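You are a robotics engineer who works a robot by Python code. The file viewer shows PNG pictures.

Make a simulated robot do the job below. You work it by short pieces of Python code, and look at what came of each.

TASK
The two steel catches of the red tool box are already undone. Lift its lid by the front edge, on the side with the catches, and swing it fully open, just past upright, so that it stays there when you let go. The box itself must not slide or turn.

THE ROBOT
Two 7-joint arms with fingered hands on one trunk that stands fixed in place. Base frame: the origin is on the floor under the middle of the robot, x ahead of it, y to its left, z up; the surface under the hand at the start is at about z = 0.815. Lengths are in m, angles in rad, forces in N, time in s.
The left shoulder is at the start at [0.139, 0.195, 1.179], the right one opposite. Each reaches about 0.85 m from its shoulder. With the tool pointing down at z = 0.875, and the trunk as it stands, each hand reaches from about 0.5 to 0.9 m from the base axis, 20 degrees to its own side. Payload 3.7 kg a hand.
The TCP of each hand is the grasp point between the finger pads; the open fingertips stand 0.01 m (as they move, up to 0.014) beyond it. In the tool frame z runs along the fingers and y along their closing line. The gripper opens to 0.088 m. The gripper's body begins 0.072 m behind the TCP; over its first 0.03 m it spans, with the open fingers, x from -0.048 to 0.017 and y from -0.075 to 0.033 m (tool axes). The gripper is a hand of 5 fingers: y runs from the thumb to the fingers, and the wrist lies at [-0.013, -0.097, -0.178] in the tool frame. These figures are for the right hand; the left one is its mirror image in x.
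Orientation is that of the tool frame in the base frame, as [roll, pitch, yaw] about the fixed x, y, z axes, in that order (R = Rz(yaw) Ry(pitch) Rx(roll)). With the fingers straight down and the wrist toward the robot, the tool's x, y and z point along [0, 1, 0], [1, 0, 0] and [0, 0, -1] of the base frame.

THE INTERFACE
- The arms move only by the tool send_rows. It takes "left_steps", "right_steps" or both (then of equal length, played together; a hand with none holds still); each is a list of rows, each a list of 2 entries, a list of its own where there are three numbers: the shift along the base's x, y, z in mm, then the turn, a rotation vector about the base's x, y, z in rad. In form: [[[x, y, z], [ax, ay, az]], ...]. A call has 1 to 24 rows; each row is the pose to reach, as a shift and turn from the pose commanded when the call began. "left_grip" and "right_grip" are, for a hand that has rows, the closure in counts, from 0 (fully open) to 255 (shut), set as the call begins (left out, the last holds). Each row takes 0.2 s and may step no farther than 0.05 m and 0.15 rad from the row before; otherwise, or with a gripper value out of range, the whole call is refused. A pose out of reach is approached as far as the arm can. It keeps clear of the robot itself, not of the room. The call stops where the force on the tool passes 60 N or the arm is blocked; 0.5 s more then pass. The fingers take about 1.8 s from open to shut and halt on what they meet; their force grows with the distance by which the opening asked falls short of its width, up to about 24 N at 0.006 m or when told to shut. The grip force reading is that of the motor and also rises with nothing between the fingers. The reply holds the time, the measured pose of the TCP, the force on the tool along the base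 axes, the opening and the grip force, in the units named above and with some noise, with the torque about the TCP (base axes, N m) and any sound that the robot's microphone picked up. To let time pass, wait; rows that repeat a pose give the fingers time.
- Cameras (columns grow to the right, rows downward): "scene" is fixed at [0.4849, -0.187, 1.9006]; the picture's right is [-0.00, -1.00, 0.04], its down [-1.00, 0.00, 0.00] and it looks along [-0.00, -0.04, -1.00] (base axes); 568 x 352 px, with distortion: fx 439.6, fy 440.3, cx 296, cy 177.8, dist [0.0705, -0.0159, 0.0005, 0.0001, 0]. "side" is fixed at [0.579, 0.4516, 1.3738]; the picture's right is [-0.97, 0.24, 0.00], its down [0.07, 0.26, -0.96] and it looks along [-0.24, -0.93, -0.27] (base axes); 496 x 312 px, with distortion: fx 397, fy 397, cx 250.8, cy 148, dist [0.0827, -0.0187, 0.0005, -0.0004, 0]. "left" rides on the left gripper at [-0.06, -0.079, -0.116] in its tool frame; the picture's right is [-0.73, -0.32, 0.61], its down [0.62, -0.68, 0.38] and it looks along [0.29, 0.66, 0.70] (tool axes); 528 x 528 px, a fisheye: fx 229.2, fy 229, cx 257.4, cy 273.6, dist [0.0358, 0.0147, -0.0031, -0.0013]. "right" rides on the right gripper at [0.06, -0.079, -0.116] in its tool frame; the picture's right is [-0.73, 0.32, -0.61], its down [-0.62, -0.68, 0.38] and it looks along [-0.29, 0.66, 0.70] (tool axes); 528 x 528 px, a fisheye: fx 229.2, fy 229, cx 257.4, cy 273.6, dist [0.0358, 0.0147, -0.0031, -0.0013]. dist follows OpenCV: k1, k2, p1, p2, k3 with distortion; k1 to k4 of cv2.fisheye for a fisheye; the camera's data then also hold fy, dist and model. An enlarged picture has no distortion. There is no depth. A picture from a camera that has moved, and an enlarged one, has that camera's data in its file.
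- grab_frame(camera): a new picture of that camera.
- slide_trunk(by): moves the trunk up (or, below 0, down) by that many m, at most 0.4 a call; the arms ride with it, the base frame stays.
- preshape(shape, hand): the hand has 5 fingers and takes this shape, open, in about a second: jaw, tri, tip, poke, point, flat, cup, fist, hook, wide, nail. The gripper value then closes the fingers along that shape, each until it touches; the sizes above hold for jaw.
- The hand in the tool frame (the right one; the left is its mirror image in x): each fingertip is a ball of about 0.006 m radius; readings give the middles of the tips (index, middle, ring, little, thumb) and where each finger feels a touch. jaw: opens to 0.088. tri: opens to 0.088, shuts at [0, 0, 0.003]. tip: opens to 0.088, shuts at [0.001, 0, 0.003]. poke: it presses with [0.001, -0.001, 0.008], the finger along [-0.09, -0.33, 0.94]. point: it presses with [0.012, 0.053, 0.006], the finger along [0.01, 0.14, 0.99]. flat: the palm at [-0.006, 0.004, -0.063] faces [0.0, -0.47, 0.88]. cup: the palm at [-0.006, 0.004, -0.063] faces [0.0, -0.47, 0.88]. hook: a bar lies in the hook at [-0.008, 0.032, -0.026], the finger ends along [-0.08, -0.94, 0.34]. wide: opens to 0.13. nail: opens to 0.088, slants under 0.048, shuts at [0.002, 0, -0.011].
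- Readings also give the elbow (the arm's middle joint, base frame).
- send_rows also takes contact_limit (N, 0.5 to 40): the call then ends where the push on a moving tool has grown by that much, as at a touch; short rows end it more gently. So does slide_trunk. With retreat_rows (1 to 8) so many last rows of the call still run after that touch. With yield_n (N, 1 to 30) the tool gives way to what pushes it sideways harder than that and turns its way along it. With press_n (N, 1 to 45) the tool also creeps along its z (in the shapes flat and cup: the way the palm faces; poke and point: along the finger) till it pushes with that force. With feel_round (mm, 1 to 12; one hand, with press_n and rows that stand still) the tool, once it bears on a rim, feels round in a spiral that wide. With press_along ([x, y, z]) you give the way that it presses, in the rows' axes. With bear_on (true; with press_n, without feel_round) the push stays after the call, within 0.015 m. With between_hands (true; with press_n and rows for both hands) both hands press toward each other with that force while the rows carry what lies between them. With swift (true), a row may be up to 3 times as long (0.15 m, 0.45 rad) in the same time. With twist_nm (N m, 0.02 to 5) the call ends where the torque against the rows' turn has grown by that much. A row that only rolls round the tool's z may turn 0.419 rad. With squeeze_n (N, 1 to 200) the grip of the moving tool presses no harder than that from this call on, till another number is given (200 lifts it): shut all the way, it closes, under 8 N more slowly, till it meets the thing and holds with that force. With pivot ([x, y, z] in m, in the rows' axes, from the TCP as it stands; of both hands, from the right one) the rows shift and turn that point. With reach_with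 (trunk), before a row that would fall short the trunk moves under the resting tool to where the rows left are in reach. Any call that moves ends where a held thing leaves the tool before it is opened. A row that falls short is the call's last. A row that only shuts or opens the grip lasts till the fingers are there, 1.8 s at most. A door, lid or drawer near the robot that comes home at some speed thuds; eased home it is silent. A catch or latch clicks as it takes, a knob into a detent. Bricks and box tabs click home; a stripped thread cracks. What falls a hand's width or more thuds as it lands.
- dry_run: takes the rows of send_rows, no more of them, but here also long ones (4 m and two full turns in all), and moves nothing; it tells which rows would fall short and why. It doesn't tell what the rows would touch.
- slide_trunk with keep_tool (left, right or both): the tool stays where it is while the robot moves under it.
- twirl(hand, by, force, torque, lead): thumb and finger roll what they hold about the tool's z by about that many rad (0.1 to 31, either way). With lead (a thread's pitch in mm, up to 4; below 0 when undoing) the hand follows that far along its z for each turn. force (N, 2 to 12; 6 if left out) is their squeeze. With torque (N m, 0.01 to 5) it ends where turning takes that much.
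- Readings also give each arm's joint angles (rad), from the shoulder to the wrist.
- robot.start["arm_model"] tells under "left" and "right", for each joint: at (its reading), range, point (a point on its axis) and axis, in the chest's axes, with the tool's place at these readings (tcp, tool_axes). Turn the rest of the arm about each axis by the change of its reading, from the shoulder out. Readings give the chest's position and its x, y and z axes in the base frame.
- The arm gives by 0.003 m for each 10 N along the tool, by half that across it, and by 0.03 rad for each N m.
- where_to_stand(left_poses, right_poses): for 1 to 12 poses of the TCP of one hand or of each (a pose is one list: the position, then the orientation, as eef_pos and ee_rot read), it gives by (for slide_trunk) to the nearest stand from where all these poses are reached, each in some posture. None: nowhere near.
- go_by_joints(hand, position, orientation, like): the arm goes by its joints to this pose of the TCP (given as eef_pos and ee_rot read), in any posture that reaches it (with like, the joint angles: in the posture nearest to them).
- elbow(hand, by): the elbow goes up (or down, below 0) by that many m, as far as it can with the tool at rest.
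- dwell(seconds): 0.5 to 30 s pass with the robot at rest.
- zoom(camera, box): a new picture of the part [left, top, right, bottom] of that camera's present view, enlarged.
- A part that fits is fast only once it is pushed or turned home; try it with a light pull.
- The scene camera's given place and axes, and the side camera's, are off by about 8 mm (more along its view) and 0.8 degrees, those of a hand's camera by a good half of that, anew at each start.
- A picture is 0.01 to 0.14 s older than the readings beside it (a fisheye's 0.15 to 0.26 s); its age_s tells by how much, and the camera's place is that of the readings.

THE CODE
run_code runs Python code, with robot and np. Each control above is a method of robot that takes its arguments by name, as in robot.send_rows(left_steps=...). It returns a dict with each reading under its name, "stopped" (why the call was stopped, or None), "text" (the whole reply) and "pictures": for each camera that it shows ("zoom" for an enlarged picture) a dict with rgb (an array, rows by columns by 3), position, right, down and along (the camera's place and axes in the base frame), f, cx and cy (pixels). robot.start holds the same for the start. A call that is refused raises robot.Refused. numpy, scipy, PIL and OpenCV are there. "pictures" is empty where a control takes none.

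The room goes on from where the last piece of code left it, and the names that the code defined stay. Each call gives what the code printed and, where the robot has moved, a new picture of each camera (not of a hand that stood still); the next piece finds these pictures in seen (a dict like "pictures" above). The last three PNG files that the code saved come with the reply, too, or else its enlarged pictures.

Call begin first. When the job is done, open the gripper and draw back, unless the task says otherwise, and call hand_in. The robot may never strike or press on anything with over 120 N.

Request:
begin()

```text
The code runs in /workdir/runs/start0.
clock: 0.0
left_eef_pos: [0.5599, -0.058, 1.3521]
left_ee_rot: [-3.14, 0.0, 1.571]
left_wrist_force: [-0.1, -0.2, -0.1]
left_wrist_torque: [0.02, 0.01, 0.02]
left_width: 0.0874
left_gripper_force: 0.1
left_shape: jaw
left_fingertips: [[-0.0052, 0.0479, 0.0019], [0.0094, 0.0502, 0.0031], [0.0236, 0.0497, 0.0002], [0.0359, 0.0487, -0.0154], [0.0006, -0.0499, 0.0005]]
left_joint angles: [2.457, 0.141, -1.211, 1.367, -1.71, 1.901, -1.951]
left_elbow: [0.4107, 0.2129, 1.3703]
right_eef_pos: [0.4117, -0.4036, 1.2974]
right_ee_rot: [-3.14, 0.001, 1.569]
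right_wrist_force: [-1.0, -0.5, 0.0]
right_wrist_torque: [-0.02, 0.0, -0.02]
right_width: 0.0878
right_gripper_force: 0.1
right_shape: jaw
right_fingertips: [[0.0049, 0.0493, 0.002], [-0.0098, 0.0509, 0.0032], [-0.0231, 0.0497, 0.0001], [-0.0369, 0.0476, -0.016], [0.0, -0.0494, 0.0018]]
right_joint angles: [0.524, 1.677, 0.761, 1.953, 1.791, -1.84, 0.471]
right_elbow: [0.1482, -0.5231, 1.2399]
trunk travel left (down, up): [-0.2, 0.215]
chest position: [0.1212, -0.0002, 1.185]
chest axes: [[0.954, -0.0002, -0.2998], [0.0002, 1.0, 0.0], [0.2998, -0.0001, 0.954]]
at 0 s; pictures: scene, right, left, side
```

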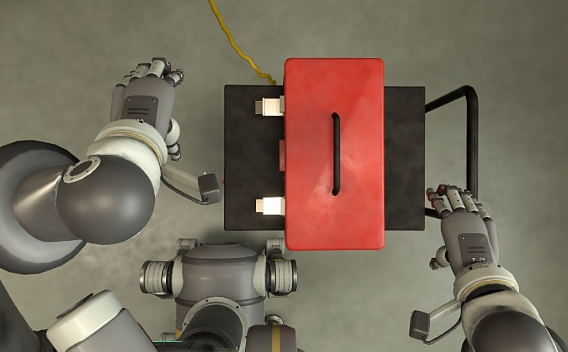

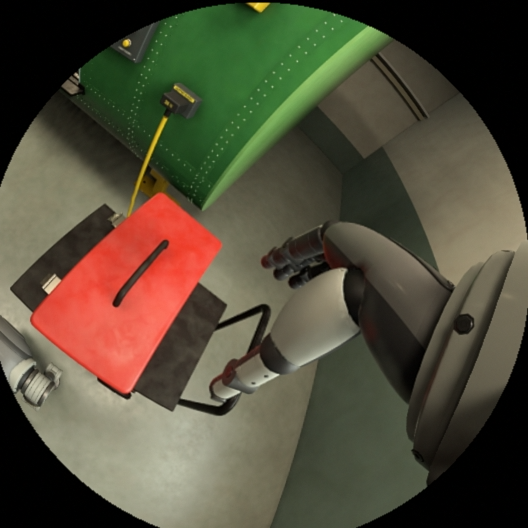

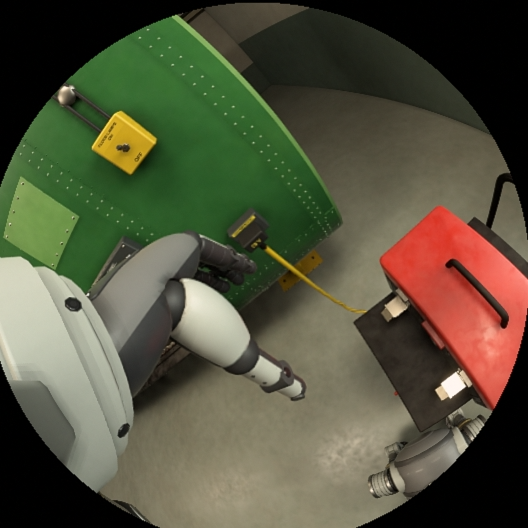

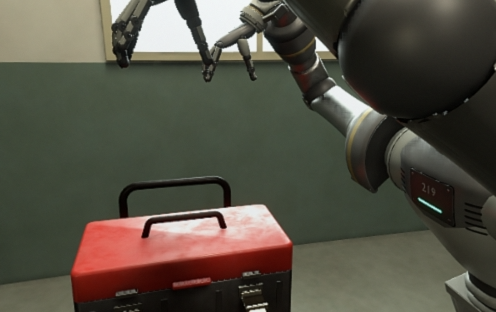

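```python
from PIL import Image
import cv2
print(robot.start.keys())
for k,v in robot.start['pictures'].items():
    print(k,{a:(b if a!='rgb' else b.shape) for a,b in v.items()})
z1=robot.zoom(camera='scene',box=[215,45,435,265])
z2=robot.zoom(camera='side',box=[55,170,310,312])
z3=robot.zoom(camera='left',box=[340,190,528,440])
for i,z in enumerate([z1,z2,z3]):
    p=z['pictures']['zoom']
    print({a:(b if a!='rgb' else b.shape) for a,b in p.items()})
    Image.fromarray(p['rgb']).save(f'z{i}.png')
print(robot.start['arm_model'])
```

```text
dict_keys(['stopped', 'text', 'clock', 'left_eef_pos', 'left_ee_rot', 'left_wrist_force', 'left_wrist_torque', 'left_width', 'left_gripper_force', 'left_shape', 'left_fingertips', 'left_joint angles', 'left_elbow', 'right_eef_pos', 'right_ee_rot', 'right_wrist_force', 'right_wrist_torque', 'right_width', 'right_gripper_force', 'right_shape', 'right_fingertips', 'right_joint angles', 'right_elbow', 'trunk travel left (down, up)', 'chest position', 'chest axes', 'pictures', 'arm_model'])
scene {'position': array([ 0.4849, -0.187 ,  1.9006]), 'right': array([-2.000e-04, -9.992e-01,  4.070e-02]), 'down': array([-1.0e+00,  3.0e-04,  3.3e-03]), 'along': array([-0.0033, -0.0407, -0.9992]), 'f': 439.6, 'cx': 296.0, 'cy': 177.8, 'fy': 440.3, 'dist': array([ 0.0705, -0.0159,  0.0005,  0.0001,  0.    ]), 'model': 'radial', 'age_s': 0.124, 'rgb': (352, 568, 3)}
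right {'position': array([ 0.3325, -0.3442,  1.4147]), 'right': array([ 0.3223, -0.7271,  0.6062]), 'down': array([-0.6813, -0.6228, -0.3847]), 'along': array([ 0.6573, -0.2891, -0.6961]), 'f': 229.2, 'cx': 257.4, 'cy': 273.6, 'fy': 229.0, 'dist': array([ 0.0358,  0.0147, -0.0031, -0.0013]), 'model': 'fisheye', 'age_s': 0.215, 'rgb': (528, 528, 3)}
left {'position': array([ 0.4812, -0.1175,  1.4679]), 'right': array([-0.323 , -0.726 , -0.6071]), 'down': array([-0.6812,  0.6238, -0.3834]), 'along': array([ 0.6571,  0.2897, -0.696 ]), 'f': 229.2, 'cx': 257.4, 'cy': 273.6, 'fy': 229.0, 'dist': array([ 0.0358,  0.0147, -0.0031, -0.0013]), 'model': 'fisheye', 'age_s': 0.202, 'rgb': (528, 528, 3)}
side {'position': array([0.579 , 0.4516, 1.3738]), 'right': array([-0.9697,  0.2442,  0.    ]), 'down': array([ 0.0661,  0.2622, -0.9627]), 'along': array([-0.2351, -0.9336, -0.2704]), 'f': 397.0, 'cx': 250.8, 'cy': 148.0, 'fy': 397.0, 'dist': array([ 0.0827, -0.0187,  0.0005, -0.0004,  0.    ]), 'model': 'radial', 'age_s': 0.115, 'rgb': (312, 496, 3)}
{'position': array([ 0.4849, -0.187 ,  1.9006]), 'right': array([-2.000e-04, -9.992e-01,  4.070e-02]), 'down': array([-1.0e+00,  3.0e-04,  3.3e-03]), 'along': array([-0.0033, -0.0407, -0.9992]), 'f': 706.0, 'cx': 237.9, 'cy': 211.5, 'age_s': 0.124, 'rgb': (351, 568, 3)}
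{'position': array([0.579 , 0.4516, 1.3738]), 'right': array([-0.9697,  0.2442,  0.    ]), 'down': array([ 0.0661,  0.2622, -0.9627]), 'along': array([-0.2351, -0.9336, -0.2704]), 'f': 784.0, 'cx': 379.3, 'cy': -9.2, 'age_s': 0.115, 'rgb': (312, 496, 3)}
{'position': array([ 0.4812, -0.1175,  1.4679]), 'right': array([-0.323 , -0.726 , -0.6071]), 'down': array([-0.6812,  0.6238, -0.3834]), 'along': array([ 0.6571,  0.2897, -0.696 ]), 'f': 123.1, 'cx': 263.8, 'cy': 263.8, 'age_s': 0.202, 'rgb': (528, 528, 3)}
{'left': {'at': [2.45707, 0.14172, -1.21108, 1.36607, -1.71007, 1.90049, -1.9511], 'range': [[-1.15192, 2.96706], [-0.40143, 2.56563], [-2.56563, 2.56563], [0.03491, 2.51327], [-2.86234, 2.86234], [-2.00713, 2.00713], [-3.00197, 3.00197]], 'point': [[0.02, 0.125, 0.0], [0.02, 0.195, 0.0], [0.0825, 0.2091, 0.0766], [0.2227, 0.2142, 0.265], [0.2365, 0.1377, 0.3321], [0.2244, -0.0459, 0.4312], [0.2691, -0.0458, 0.3992]], 'axis': [[0.0, -1.0, 0.0], [-0.7747, 0.0, 0.6323], [-0.626, -0.1413, -0.7669], [0.7566, -0.3485, -0.5533], [0.0579, 0.8785, -0.4741], [0.54, 0.3719, 0.755], [-0.8132, -0.0008, 0.582]], 'slides': [False, False, False, False, False, False, False], 'tcp': [0.3701, -0.0583, 0.2905], 'tool_axes': [[-0.0011, 1.0, -0.0002], [0.9542, 0.0011, 0.2992], [0.2992, 0.0002, -0.9542]]}, 'right': {'at': [0.52273, 1.67709, 0.76184, 1.95233, 1.79088, -1.83923, 0.47159], 'range': [[-1.15192, 2.96706], [-0.40143, 2.56563], [-2.56563, 2.56563], [0.03491, 2.51327], [-2.86234, 2.86234], [-2.00713, 2.00713], [-3.00197, 3.00197]], 'point': [[0.02, -0.125, 0.0], [0.02, -0.195, 0.0], [0.0147, -0.2943, 0.0092], [0.0109, -0.5237, 0.0592], [0.0405, -0.5075, 0.1563], [0.0997, -0.416, 0.3345], [0.1445, -0.416, 0.3026]], 'axis': [[0.0, -1.0, 0.0], [-0.8664, 0.0, -0.4993], [-0.0529, -0.9944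, 0.0919], [-0.9573, 0.0767, 0.2788], [0.2835, 0.4381, 0.853], [0.2643, -0.8908, 0.3696], [0.8136, 0.0002, -0.5814]], 'slides': [False, False, False, False, False, False, False], 'tcp': [0.2455, -0.4034, 0.1939], 'tool_axes': [[-0.0003, 1.0, -0.0001], [0.954, 0.0003, 0.2999], [0.2999, 0.0, -0.954]]}}
at 0 s; pictures: z0.png, z1.png, z2.png
```

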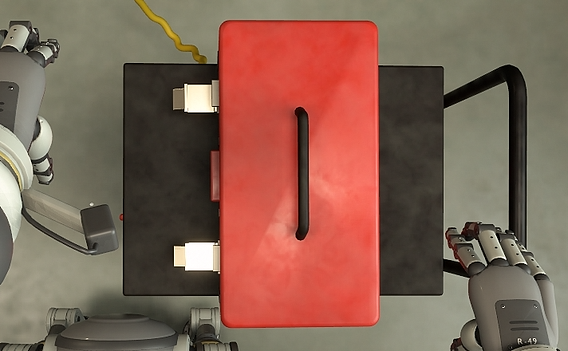

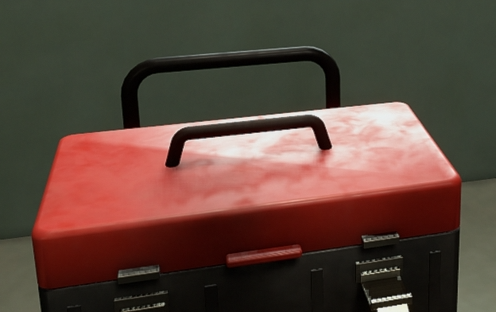

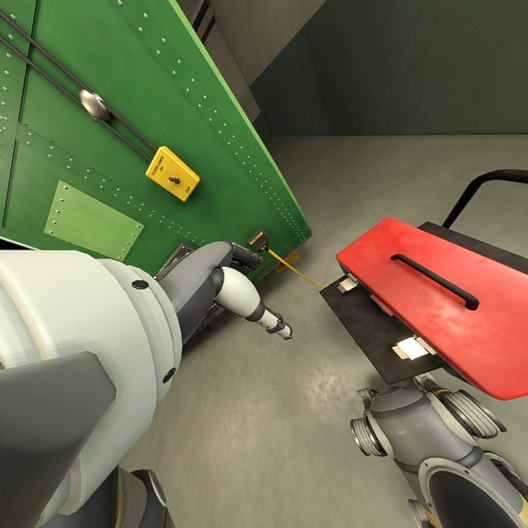

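```python
def ray(p,u,v):
    if 'model' in p and p['model']=='fisheye':
        K=np.array([[p['f'],0,p['cx']],[0,p['fy'],p['cy']],[0,0,1]])
        xd=(u-p['cx'])/p['f']; yd=(v-p['cy'])/p['fy']; rd=np.hypot(xd,yd); k=p['dist']; th=rd
        for _ in range(30):
            th=rd/(1+k[0]*th**2+k[1]*th**4+k[2]*th**6+k[3]*th**8)
        d=np.array([np.sin(th)*xd/max(rd,1e-9),np.sin(th)*yd/max(rd,1e-9),np.cos(th)])
    elif 'model' in p and p['model']=='radial':
        K=np.array([[p['f'],0,p['cx']],[0,p['fy'],p['cy']],[0,0,1]])
        q=cv2.undistortPoints(np.array([[[u,v]]],float),K,np.array(p['dist']))[0,0]
        d=np.array([q[0],q[1],1])
    else:
        d=np.array([(u-p['cx'])/p['f'],(v-p['cy'])/p['f'],1])
    w=d[0]*np.array(p['right'])+d[1]*np.array(p['down'])+d[2]*np.array(p['along'])
    return np.array(p['position']),w/np.linalg.norm(w)
def proj(p,X):
    X=np.array(X)-p['position']; d=np.array([X@p['right'],X@p['down'],X@p['along']])
    if p.get('model')=='fisheye':
        r=np.hypot(d[0],d[1]); th=np.arctan2(r,d[2]); k=p['dist']
        rd=th*(1+k[0]*th**2+k[1]*th**4+k[2]*th**6+k[3]*th**8)
        return np.array([p['cx']+p['f']*rd*d[0]/r,p['cy']+p['fy']*rd*d[1]/r])
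    x,y=d[0]/d[2],d[1]/d[2]
    if p.get('model')=='radial':
        k=p['dist']; r2=x*x+y*y; s=1+k[0]*r2+k[1]*r2*r2
        x,y=x*s+2*k[2]*x*y+k[3]*(r2+2*x*x),y*s+k[2]*(r2+2*y*y)+2*k[3]*x*y
    return np.array([p['cx']+p['f']*x,p['cy']+p.get('fy',p['f'])*y])
def tri(*rs):
    A=np.zeros((3,3));b=np.zeros(3)
    for o,d in rs:
        M=np.eye(3)-np.outer(d,d);A+=M;b+=M@o
    X=np.linalg.solve(A,b)
    return X.round(4),[round(float(np.linalg.norm((np.eye(3)-np.outer(d,d))@(X-o))),4) for o,d in rs]
def onz(r,z):
    o,d=r; return (o+d*(z-o[2])/d[2]).round(4)
A=z1['pictures']['zoom'];B=z2['pictures']['zoom']
print('handle far foot',tri(ray(A,301,112),ray(B,172,165)))
print('handle near foot',tri(ray(A,301,236),ray(B,325,148)))
print('lip far',tri(ray(A,211,151),ray(B,227,261)))
print('lip near',tri(ray(A,211,201),ray(B,302,251)))
print('lid front far',tri(ray(A,221,23),ray(B,35,234)))
print('lid front near',tri(ray(A,222,325),ray(B,459,178)))
print('lid back far',tri(ray(A,376,24),ray(B,62,138)))
print('lid back near',tri(ray(A,377,323),ray(B,405,103)))
z4=robot.zoom(camera='scene',box=[245,125,325,185])
z5=robot.zoom(camera='side',box=[150,255,240,312])
z6=robot.zoom(camera='right',box=[10,180,250,420])
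for i,z in enumerate([z4,z5,z6]):
    p=z['pictures']['zoom']
    Image.fromarray(p['rgb']).resize((p['rgb'].shape[1]*2,p['rgb'].shape[0]*2),Image.LANCZOS).save(f'z{i}.png')
```

```text
handle far foot (array([ 0.6098, -0.3067,  0.9834]), [0.0018, 0.0018])
handle near foot (array([ 0.4491, -0.3068,  0.9824]), [0.0007, 0.0007])
lip far (array([ 0.5628, -0.1895,  0.9405]), [0.0011, 0.0011])
lip near (array([ 0.4943, -0.1893,  0.9398]), [0.0018, 0.0018])
lid front far (array([ 0.7244, -0.2025,  0.9862]), [0.0014, 0.0014])
lid front near (array([ 0.334 , -0.2033,  0.9866]), [0.001, 0.001])
lid back far (array([ 0.7276, -0.4061,  0.9803]), [0.0005, 0.0005])
lid back near (array([ 0.3325, -0.4075,  0.979 ]), [0.0024, 0.0024])
at 0 s; pictures: z0.png, z1.png, z2.png
```

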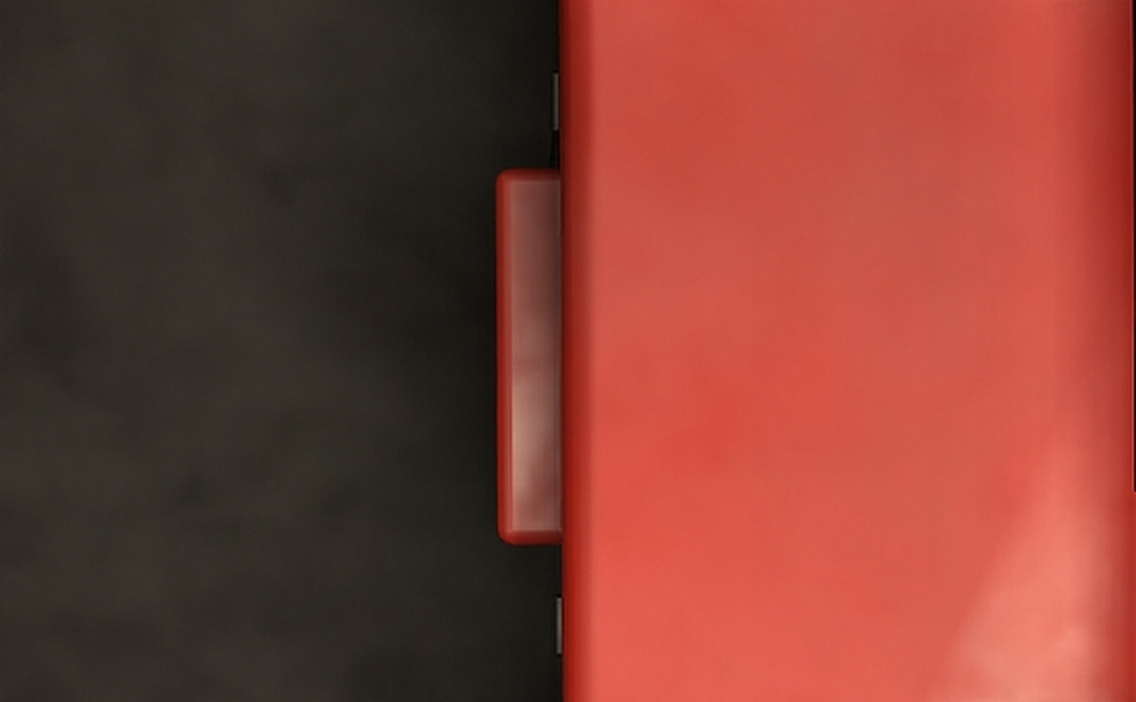

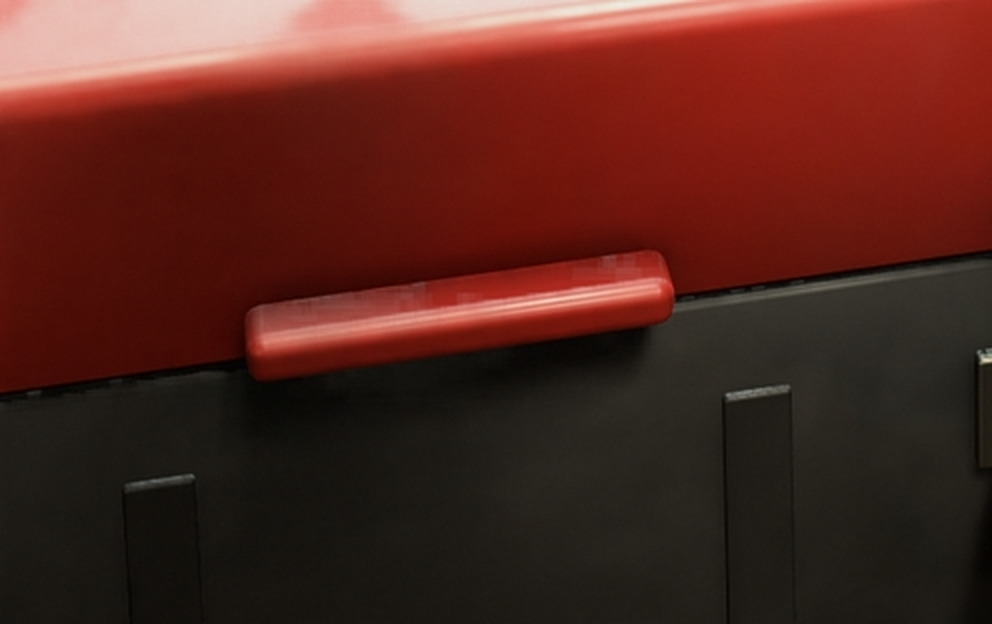

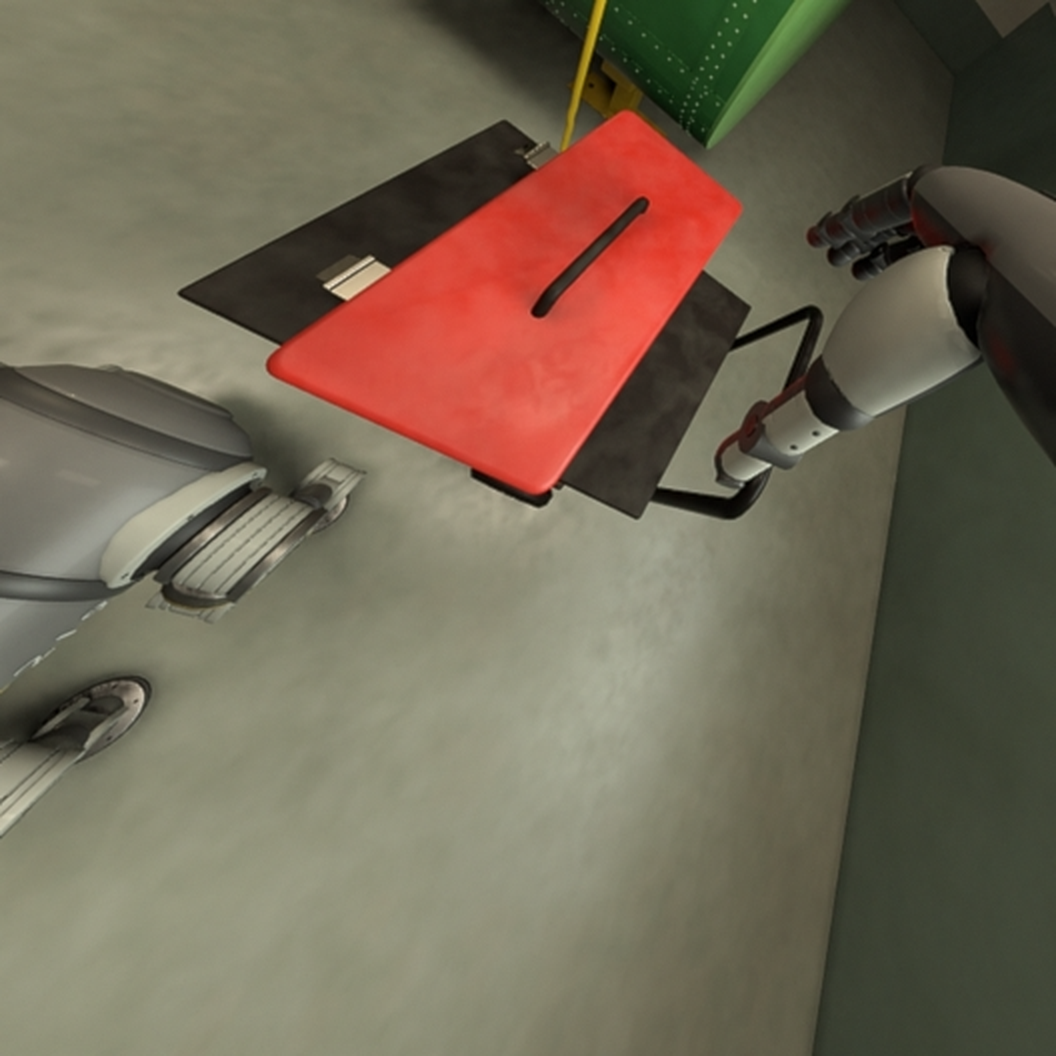

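```python
from scipy.spatial.transform import Rotation as Ro
S=robot.start['pictures']
print('cart far-left',tri(ray(S['scene'],224.5,85),ray(S['left'],354,322),ray(S['right'],106,204)))
print('cart near-left',tri(ray(S['scene'],224,230),ray(S['left'],421,431),ray(S['right'],11,288)))
print('cart near-right',tri(ray(S['scene'],425,230),ray(S['right'],173,410)))
print('cart far-right',tri(ray(S['scene'],425,87),ray(S['right'],227,305)))
print('cart handle far',tri(ray(S['scene'],471,92),ray(S['side'],126,190),ray(S['right'],266,308)))
print('catch near end',tri(ray(S['scene'],256,206),ray(S['left'],440,391)))
def Rtool(yup,yaw,pitch):
    z=np.array([0,-1.,0]); y=np.array([0,0,1.]) if yup else np.array([0,0,-1.])
    R=np.column_stack([np.cross(y,z),y,z])
    return Ro.from_rotvec([pitch,0,0]).as_matrix()@Ro.from_rotvec([0,0,yaw]).as_matrix()@R
H=np.array([0.528,-0.41,0.936])
def arc(P0,R0,th,H=H):
    Q=Ro.from_rotvec([th,0,0]).as_matrix()
    return H+Q@(P0-H),Q@R0
def pose(P,R): return list(map(float,P))+list(map(float,Ro.from_matrix(R).as_euler('xyz')))
P0=np.array([0.528,-0.192,0.94])
for hand,yup in [('left',True),('left',False),('right',False),('right',True)]:
  for yaw in [0,25,45]:
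    for pitch in [0,20]:
        R0=Rtool(yup,np.radians(yaw),np.radians(pitch))
        ps=[pose(*arc(P0,R0,np.radians(t))) for t in [0,25,50,75,105]]
        try:
            r=robot.where_to_stand(**{hand+'_poses':ps})
            print(hand,yup,yaw,pitch,r['text'][:200])
        except Exception as e: print(hand,yup,yaw,pitch,'ERR',e)
```

```text
cart far-left (array([ 0.7029, -0.0559,  0.8243]), [0.0033, 0.0042, 0.0013])
cart near-left (array([ 0.3539, -0.0553,  0.8246]), [0.0011, 0.0002, 0.0013])
cart near-right (array([ 0.3533, -0.5444,  0.827 ]), [0.0034, 0.0034])
cart far-right (array([ 0.7045, -0.5461,  0.8209]), [0.003, 0.003])
cart handle far (array([ 0.6607, -0.5871,  0.9844]), [0.0033, 0.0048, 0.0046])
catch near end (array([ 0.4206, -0.1384,  0.9123]), [0.0021, 0.0021])
left True 0 0 by: None
left True 0 20 by: None
left True 25 0 by: None
left True 25 20 by: None
left True 45 0 by: None
left True 45 20 by: None
left False 0 0 by: None
left False 0 20 by: None
left False 25 0 by: None
left False 25 20 by: None
left False 45 0 by: None
left False 45 20 by: None
right False 0 0 by: -0.1
right False 0 20 by: -0.1
right False 25 0 by: -0.1
right False 25 20 by: -0.1
right False 45 0 by: 0.0
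right False 45 20 by: 0.0
right True 0 0 by: -0.1
right True 0 20 by: 0.0
right True 25 0 by: 0.0
right True 25 20 by: 0.0
right True 45 0 by: 0.0
right True 45 20 by: 0.0
at 0 s; pictures: scene, side
```

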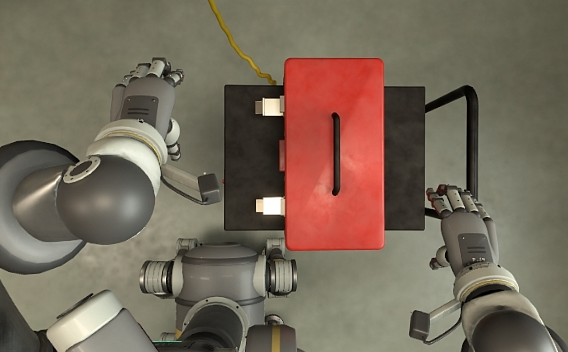

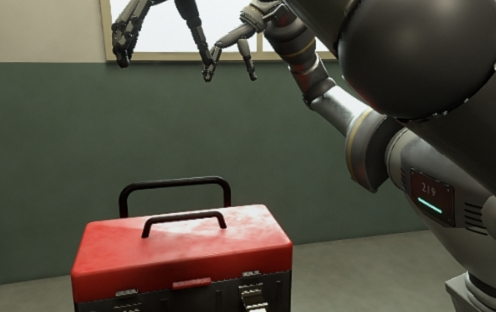

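```python
from scipy.optimize import least_squares
AM=robot.start['arm_model']
CP=np.array(robot.start['chest position']); CA=np.array(robot.start['chest axes']).T
def rotm(a,t):
    K=np.array([[0,-a[2],a[1]],[a[2],0,-a[0]],[-a[1],a[0],0]]);return np.eye(3)+np.sin(t)*K+(1-np.cos(t))*K@K
MM={h:dict(at=np.array(m['at']),pt=np.array(m['point']),ax=np.array([np.array(a)/np.linalg.norm(a) for a in m['axis']]),tcp=np.array(m['tcp']),R=Ro.from_matrix(np.array(m['tool_axes']).T).as_matrix(),rg=np.array(m['range'])) for h,m in AM.items()}
def fk(h,q,cp=None,ca=None):
    cp=CP if cp is None else cp; ca=CA if ca is None else ca
    m=MM[h];R=np.eye(3);t=np.zeros(3);pts=[]
    for i in range(7):
        pts.append(R@m['pt'][i]+t)
        Q=rotm(m['ax'][i],q[i]-m['at'][i]); tt=m['pt'][i]-Q@m['pt'][i]
        t=R@tt+t;R=R@Q
    return cp+ca@(R@m['tcp']+t),ca@R@m['R'],cp+np.array(pts)@ca.T
for h in ['left','right']:
    P,R,pts=fk(h,robot.start[h+'_joint angles']);print(P,Ro.from_matrix(R).as_euler('xyz'));print(pts.round(3)); print(((pts-P)@R).round(3)[-3:])
def ik(h,P,R,q0,w=0.01):
    rg=MM[h]['rg']
    def f(q):
        p,r,_=fk(h,q)
        return np.r_[(p-P)*5,Ro.from_matrix(r@R.T).as_rotvec(),w*(q-q0)]
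    s=least_squares(f,np.clip(q0,rg[:,0]+.031,rg[:,1]-.031),bounds=(rg[:,0]+.03,rg[:,1]-.03),max_nfev=60,xtol=1e-5,ftol=1e-5)
    return s.x,np.linalg.norm(s.fun[:6])
def boxd(p,lo,hi):
    return np.linalg.norm(np.maximum(np.maximum(np.array(lo)-p,p-np.array(hi)),0),axis=-1)
def clear(pts,th):
    seg=np.vstack([np.linspace(pts[1],pts[3],8),np.linspace(pts[3],pts[5],10),np.linspace(pts[5],pts[6],3)])
    d1=boxd(seg,[.33,-.41,.82],[.73,-.2,.936]).min()
    d2=boxd(seg,[.35,-.55,.0],[.705,-.055,.825]).min()
    l=(seg-H)@Ro.from_rotvec([th,0,0]).as_matrix()+H
    d3=boxd(l,[.33,-.41,.936],[.73,-.2,.986]).min()
    return min(d1,d2,d3)
import time
t0=time.time()
rng=np.random.default_rng(0)
res=[]
for yup in [False,True]:
  for yaw in [0,25,45]:
    for pitch in [0,25]:
        R0=Rtool(yup,np.radians(yaw),np.radians(pitch))
        best=None
        for k in range(8):
            rg=MM['right']['rg'];q=rng.uniform(rg[:,0],rg[:,1])*0.8
            q,e=ik('right',P0,R0,q,0.001)
            if e>0.01: continue
            qs=[];cl=[];ok=0
            for t in range(0,106,15):
                q,e=ik('right',*arc(P0,R0,np.radians(t)),q)
                if e>0.02: break
                qs.append(q);cl.append(clear(fk('right',q)[2],np.radians(t)));ok=t
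            if not qs: continue
            sc=(ok,min(cl))
            res.append((yup,yaw,pitch,sc,qs))
            if best is None or sc>best[0]: best=(sc,qs)
        print(yup,yaw,pitch,None if best is None else (best[0],best[1][0].round(2),best[1][-1].round(2)))
print(time.time()-t0)
```

```text
[ 0.56097684 -0.05893712  1.3509518 ] [-3.14097581e+00 -1.34598484e-03  1.57067552e+00]
[[ 0.14   0.125  1.179]
 [ 0.14   0.195  1.179]
 [ 0.223  0.209  1.233]
 [ 0.413  0.214  1.371]
 [ 0.446  0.137  1.431]
 [ 0.464 -0.047  1.529]
 [ 0.497 -0.047  1.485]]
[[ 0.196 -0.115 -0.08 ]
 [ 0.013 -0.097 -0.178]
 [ 0.013 -0.064 -0.134]]
[ 0.41321519 -0.40363724  1.29631691] [-3.14133233e+00  1.00508567e-03  1.57154522e+00]
[[ 0.14  -0.125  1.179]
 [ 0.14  -0.195  1.179]
 [ 0.138 -0.295  1.189]
 [ 0.149 -0.524  1.238]
 [ 0.207 -0.508  1.322]
 [ 0.316 -0.416  1.474]
 [ 0.35  -0.416  1.43 ]]
[[-0.104 -0.207 -0.025]
 [-0.013 -0.097 -0.178]
 [-0.013 -0.064 -0.134]]
False 0 0 ((105, np.float64(0.12865312789496633)), array([ 2.25,  0.04, -2.54,  1.73, -1.38,  1.54,  2.97]), array([ 2.53,  1.24, -2.16,  1.02, -0.5 ,  1.86,  1.52]))
False 0 25 ((90, np.float64(0.07605667920619373)), array([ 1.7 ,  0.6 , -1.58,  1.88,  1.26, -1.98, -0.3 ]), array([ 1.63,  1.28, -0.91,  1.21,  2.49, -1.86, -1.29]))
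False 25 0 ((105, np.float64(0.12187696385059325)), array([ 2.25,  0.12, -2.47,  2.02, -1.77,  1.56,  2.95]), array([ 2.75,  1.53, -2.17,  1.37, -0.64,  1.53,  1.43]))
False 25 25 ((105, np.float64(0.10146019701655827)), array([-1.08,  2.53,  1.09,  2.17, -2.01,  1.6 ,  2.83]), array([-1.  ,  1.61,  1.39,  1.21, -0.19,  1.56,  1.33]))
False 45 0 ((15, np.float64(0.11304109473286435)), array([ 0.31, -0.2 , -0.37,  2.23,  2.15,  1.64,  0.68]), array([ 0.49, -0.33, -0.23,  2.38,  2.3 ,  1.87,  0.51]))
False 45 25 ((105, np.float64(0.09333606741357328)), array([ 1.82,  0.79, -1.87,  2.36, -2.44,  1.68,  2.57]), array([ 2.18,  1.73, -1.79,  1.48, -0.13,  1.22,  1.09]))
True 0 0 ((105, np.float64(0.02623858230696702)), array([ 0.48, -0.21, -0.3 ,  1.36, -2.39, -1.82,  1.35]), array([ 1.66, -0.03,  0.78,  1.7 , -1.42, -1.98,  0.05]))
True 0 25 ((105, np.float64(0.0788790861209616)), array([ 0.47, -0.37, -0.24,  1.57, -2.16, -1.74,  1.28]), array([ 2.01,  0.01,  1.23,  1.46, -1.67, -1.98,  0.06]))
True 25 0 ((105, np.float64(0.02586404816771113)), array([ 0.19, -0.37, -0.12,  1.65,  0.51,  1.28, -1.36]), array([ 1.59, -0.05,  0.81,  1.99,  2.05,  1.98, -2.91]))
True 25 25 ((105, np.float64(0.07289229414400535)), array([ 0.28, -0.21, -0.4 ,  1.82,  1.13,  1.48, -1.67]), array([ 1.95, -0.04,  1.19,  1.78,  1.77,  1.98, -2.94]))
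True 45 0 ((45, np.float64(0.01817101767125795)), array([ 0.11, -0.02, -0.35,  1.83,  0.81,  1.16, -1.35]), array([ 0.38, -0.37, -0.19,  2.44,  1.72,  1.07, -2.17]))
True 45 25 ((45, np.float64(0.0740113266098609)), array([ 0.04, -0.37, -0.21,  1.97,  0.9 ,  0.95, -1.25]), array([ 0.63, -0.37, -0.13,  2.48,  1.93,  1.52, -2.22]))
9.54783296585083
at 0 s; pictures: none, as the robot has not moved
```

```python
last=robot.start
def cur(h,r=None):
    r=r or last
    return np.array(r[h+'_eef_pos']),Ro.from_euler('xyz',r[h+'_ee_rot']).as_matrix()
CMD={h:cur(h) for h in ['left','right']}
def rows_to(h,poses):
    P,R=CMD[h]
    return [[list(map(float,(p-P)*1000)),list(map(float,Ro.from_matrix(r@R.T).as_rotvec()))] for p,r in poses]
def line(h,P1,R1=None,step=0.03,astep=0.1):
    P,R=CMD[h];R1=R if R1 is None else R1;P1=np.array(P1,float)
    rv=Ro.from_matrix(R1@R.T).as_rotvec()
    n=int(max(1,np.ceil(np.linalg.norm(P1-P)/step),np.ceil(np.linalg.norm(rv)/astep)))
    return [(P+(P1-P)*i/n,Ro.from_rotvec(rv*i/n).as_matrix()@R) for i in range(1,n+1)]
def show(r,h):
    print(h,'stop:',r['stopped'],'pos',r[h+'_eef_pos'],'rot',r[h+'_ee_rot'],'F',r[h+'_wrist_force'],'T',r[h+'_wrist_torque'],'w',r[h+'_width'],'gf',r[h+'_gripper_force'])
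def play(h,poses,**kw):
    global last
    for i in range(0,len(poses),24):
        ch=poses[i:i+24]
        r=robot.send_rows(**{h+'_steps':rows_to(h,ch)},**kw);last=r
        if r['stopped']:
            CMD[h]=cur(h);break
        CMD[h]=ch[-1]
    show(r,h);return r
def move(h,P1,R1=None,step=0.03,astep=0.1,**kw): return play(h,line(h,P1,R1,step,astep),**kw)
r=move('left',[0.52,0.22,1.25])
print(r['text'])
r=move('right',[0.42,-0.68,1.2])
print(r['text'])
```

```text
left stop: None pos [0.5202, 0.2207, 1.2505] rot [-3.14, 0.0, 1.57] F [0.0, -0.1, 0.3] T [0.01, 0.01, -0.02] w 0.0879 gf 0.1
clock: 2.5
left_eef_pos: [0.5202, 0.2207, 1.2505]
left_ee_rot: [-3.14, 0.0, 1.57]
left_wrist_force: [0.0, -0.1, 0.3]
left_wrist_torque: [0.01, 0.01, -0.02]
left_width: 0.0879
left_gripper_force: 0.1
left_shape: jaw
left_fingertips: [[-0.0052, 0.0479, 0.0019], [0.0094, 0.0502, 0.0031], [0.0236, 0.0497, 0.0002], [0.0359, 0.0487, -0.0154], [0.0006, -0.0499, 0.0005]]
left_joint angles: [2.375, 1.066, -1.321, 2.068, -1.571, 1.712, -2.147]
left_elbow: [0.2978, 0.4707, 1.2776]
right_eef_pos: [0.4113, -0.4038, 1.2975]
right_ee_rot: [-3.14, 0.001, 1.569]
right_wrist_force: [0.2, 0.5, 0.3]
right_wrist_torque: [0.01, -0.01, 0.0]
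right_width: 0.0878
right_gripper_force: 0.1
right_shape: jaw
right_fingertips: [[0.0049, 0.0493, 0.002], [-0.0098, 0.0509, 0.0032], [-0.0231, 0.0497, 0.0001], [-0.0369, 0.0476, -0.016], [0.0, -0.0494, 0.0018]]
right_joint angles: [0.525, 1.676, 0.747, 1.955, 1.787, -1.834, 0.471]
right_elbow: [0.147, -0.5248, 1.2411]
left joints allow a turn about the tool's z of: [0.698, -1.92]
trunk travel left (down, up): [-0.2, 0.215]
chest position: [0.1185, -0.0001, 1.1867]
chest axes: [[0.9557, 0.0001, -0.2944], [0.0, 1.0, 0.0002], [0.2944, -0.0002, 0.9557]]
right stop: None pos [0.4197, -0.6803, 1.1993] rot [-3.14, -0.001, 1.571] F [-0.3, -0.3, -0.5] T [0.01, 0.02, -0.04] w 0.0878 gf 0.0
clock: 5.0
left_eef_pos: [0.5203, 0.2202, 1.2501]
left_ee_rot: [-3.14, 0.0, 1.571]
left_wrist_force: [-0.1, -0.7, -0.1]
left_wrist_torque: [-0.03, 0.03, 0.0]
left_width: 0.0879
left_gripper_force: 0.0
left_shape: jaw
left_fingertips: [[-0.0052, 0.0479, 0.0019], [0.0094, 0.0502, 0.0031], [0.0236, 0.0497, 0.0002], [0.0359, 0.0487, -0.0154], [0.0006, -0.0499, 0.0005]]
left_joint angles: [2.375, 1.063, -1.323, 2.07, -1.571, 1.714, -2.143]
left_elbow: [0.2996, 0.4713, 1.2782]
right_eef_pos: [0.4197, -0.6803, 1.1993]
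right_ee_rot: [-3.14, -0.001, 1.571]
right_wrist_force: [-0.3, -0.3, -0.5]
right_wrist_torque: [0.01, 0.02, -0.04]
right_width: 0.0878
right_gripper_force: 0.0
right_shape: jaw
right_fingertips: [[0.0049, 0.0493, 0.002], [-0.0098, 0.0509, 0.0032], [-0.0231, 0.0497, 0.0001], [-0.0369, 0.0476, -0.016], [0.0, -0.0494, 0.0018]]
right_joint angles: [0.545, 1.463, 0.714, 1.173, 1.354, -1.817, -0.482]
right_elbow: [0.1646, -0.5289, 1.1708]
right joints allow a turn about the tool's z of: [2.967, -0.873]
trunk travel left (down, up): [-0.2, 0.215]
chest position: [0.1188, 0.0002, 1.1866]
chest axes: [[0.9556, 0.0, -0.2947], [0.0, 1.0, -0.0001], [0.2947, 0.0001, 0.9556]]
at 5 s; pictures: scene, right, left, side
```

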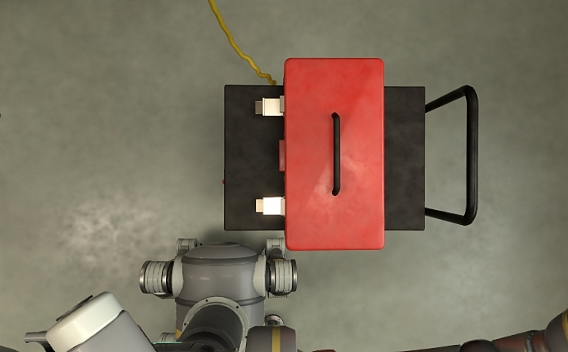

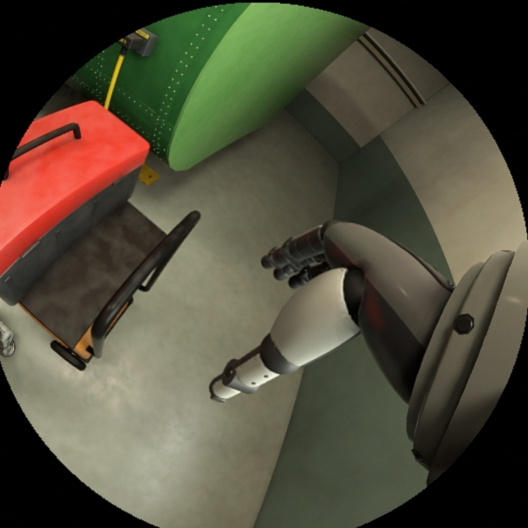

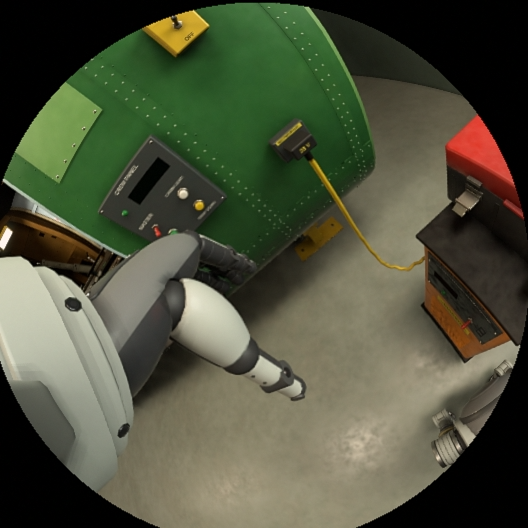

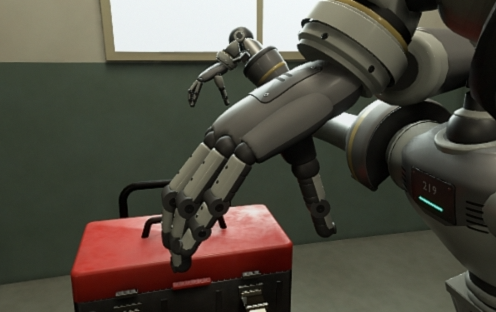

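```python
Rz=lambda d:Ro.from_rotvec([0,0,np.radians(d)]).as_matrix()
Rx=lambda d:Ro.from_rotvec([np.radians(d),0,0]).as_matrix()
Ry=lambda d:Ro.from_rotvec([0,np.radians(d),0]).as_matrix()
Rdown=np.array([[0,1,0],[1,0,0],[0,0,-1.]])
for h,P,R in [('left',[0.55,0.2,0.93],Rz(-45)@Rdown),('right',[0.5,-0.66,1.1],Rz(45)@Rdown)]:
    print(robot.dry_run(**{h+'_steps':rows_to(h,line(h,P,R))})['text'])
r=move('left',[0.55,0.2,0.93],Rz(-45)@Rdown)
r=move('right',[0.5,-0.66,1.1],Rz(45)@Rdown)
```

```text
every row is in reach
left fingertips at the last pose, as now bent (base frame): [[0.581, 0.162, 0.927], [0.592, 0.171, 0.926], [0.602, 0.181, 0.929], [0.61, 0.191, 0.945], [0.515, 0.235, 0.928]]
every row is in reach
right fingertips at the last pose, as now bent (base frame): [[0.532, -0.622, 1.097], [0.542, -0.631, 1.096], [0.552, -0.641, 1.099], [0.56, -0.651, 1.115], [0.465, -0.695, 1.098]]
left stop: None pos [0.5488, 0.1987, 0.9287] rot [-3.139, -0.003, 0.784] F [-0.2, 0.4, -0.1] T [0.02, -0.02, 0.0] w 0.0879 gf 0.1
right stop: None pos [0.5012, -0.6596, 1.0987] rot [3.137, -0.002, 2.358] F [0.6, 0.4, 0.1] T [-0.01, -0.01, -0.03] w 0.0877 gf 0.1
at 10 s; pictures: scene, right, left, side
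```

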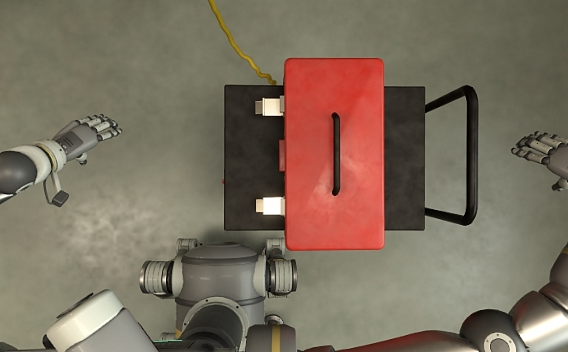

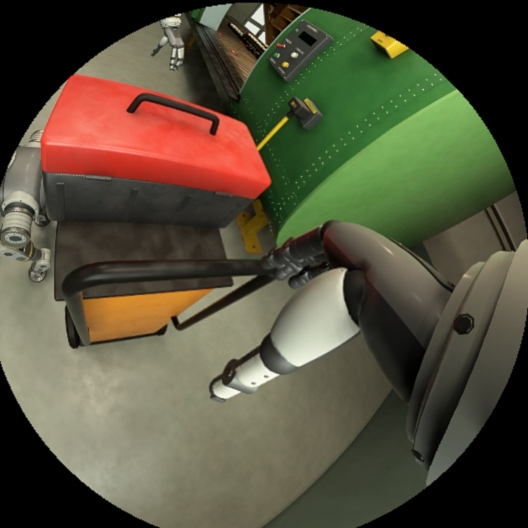

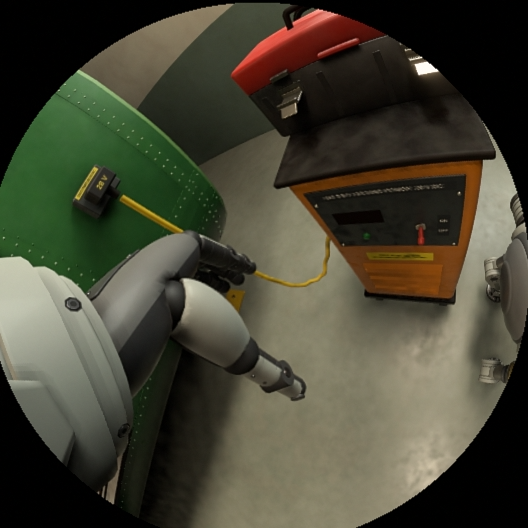

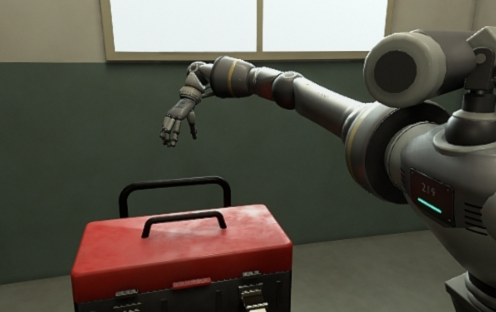

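```python
def zoom(cam,box,name,s=2):
    p=robot.zoom(camera=cam,box=[int(b) for b in box])['pictures']['zoom']
    Image.fromarray(p['rgb']).resize((p['rgb'].shape[1]*s,p['rgb'].shape[0]*s),Image.LANCZOS).save(name+'.png')
    return p
ZR=zoom('right',[40,90,200,250],'z0')
ZR2=zoom('right',[170,110,290,230],'z1')
ZL=zoom('left',[290,0,390,100],'z2')
ref_scene=seen['scene']; ref_side=seen['side']; ref_left=seen['left']; ref_right=seen['right']
for p in (ZR,ZR2,ZL): print({a:(b if a!='rgb' else b.shape) for a,b in p.items()})
```

```text
{'position': array([ 0.403 , -0.6742,  1.215 ]), 'right': array([ 0.7415, -0.2849,  0.6075]), 'down': array([-0.0379, -0.9218, -0.3859]), 'along': array([ 0.6699,  0.263 , -0.6943]), 'f': 258.9, 'cx': 555.0, 'cy': 555.0, 'age_s': 0.217, 'rgb': (528, 528, 3)}
{'position': array([ 0.403 , -0.6742,  1.215 ]), 'right': array([ 0.7415, -0.2849,  0.6075]), 'down': array([-0.0379, -0.9218, -0.3859]), 'along': array([ 0.6699,  0.263 , -0.6943]), 'f': 760.5, 'cx': 379.9, 'cy': 675.0, 'age_s': 0.217, 'rgb': (528, 528, 3)}
{'position': array([0.4513, 0.2126, 1.0474]), 'right': array([-0.7417, -0.282 , -0.6085]), 'down': array([-0.0382,  0.9236, -0.3814]), 'along': array([ 0.6696, -0.2596, -0.6958]), 'f': 267.8, 'cx': -46.4, 'cy': 574.0, 'age_s': 0.203, 'rgb': (528, 528, 3)}
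at 10 s; pictures: z0.png, z1.png, z2.png
```

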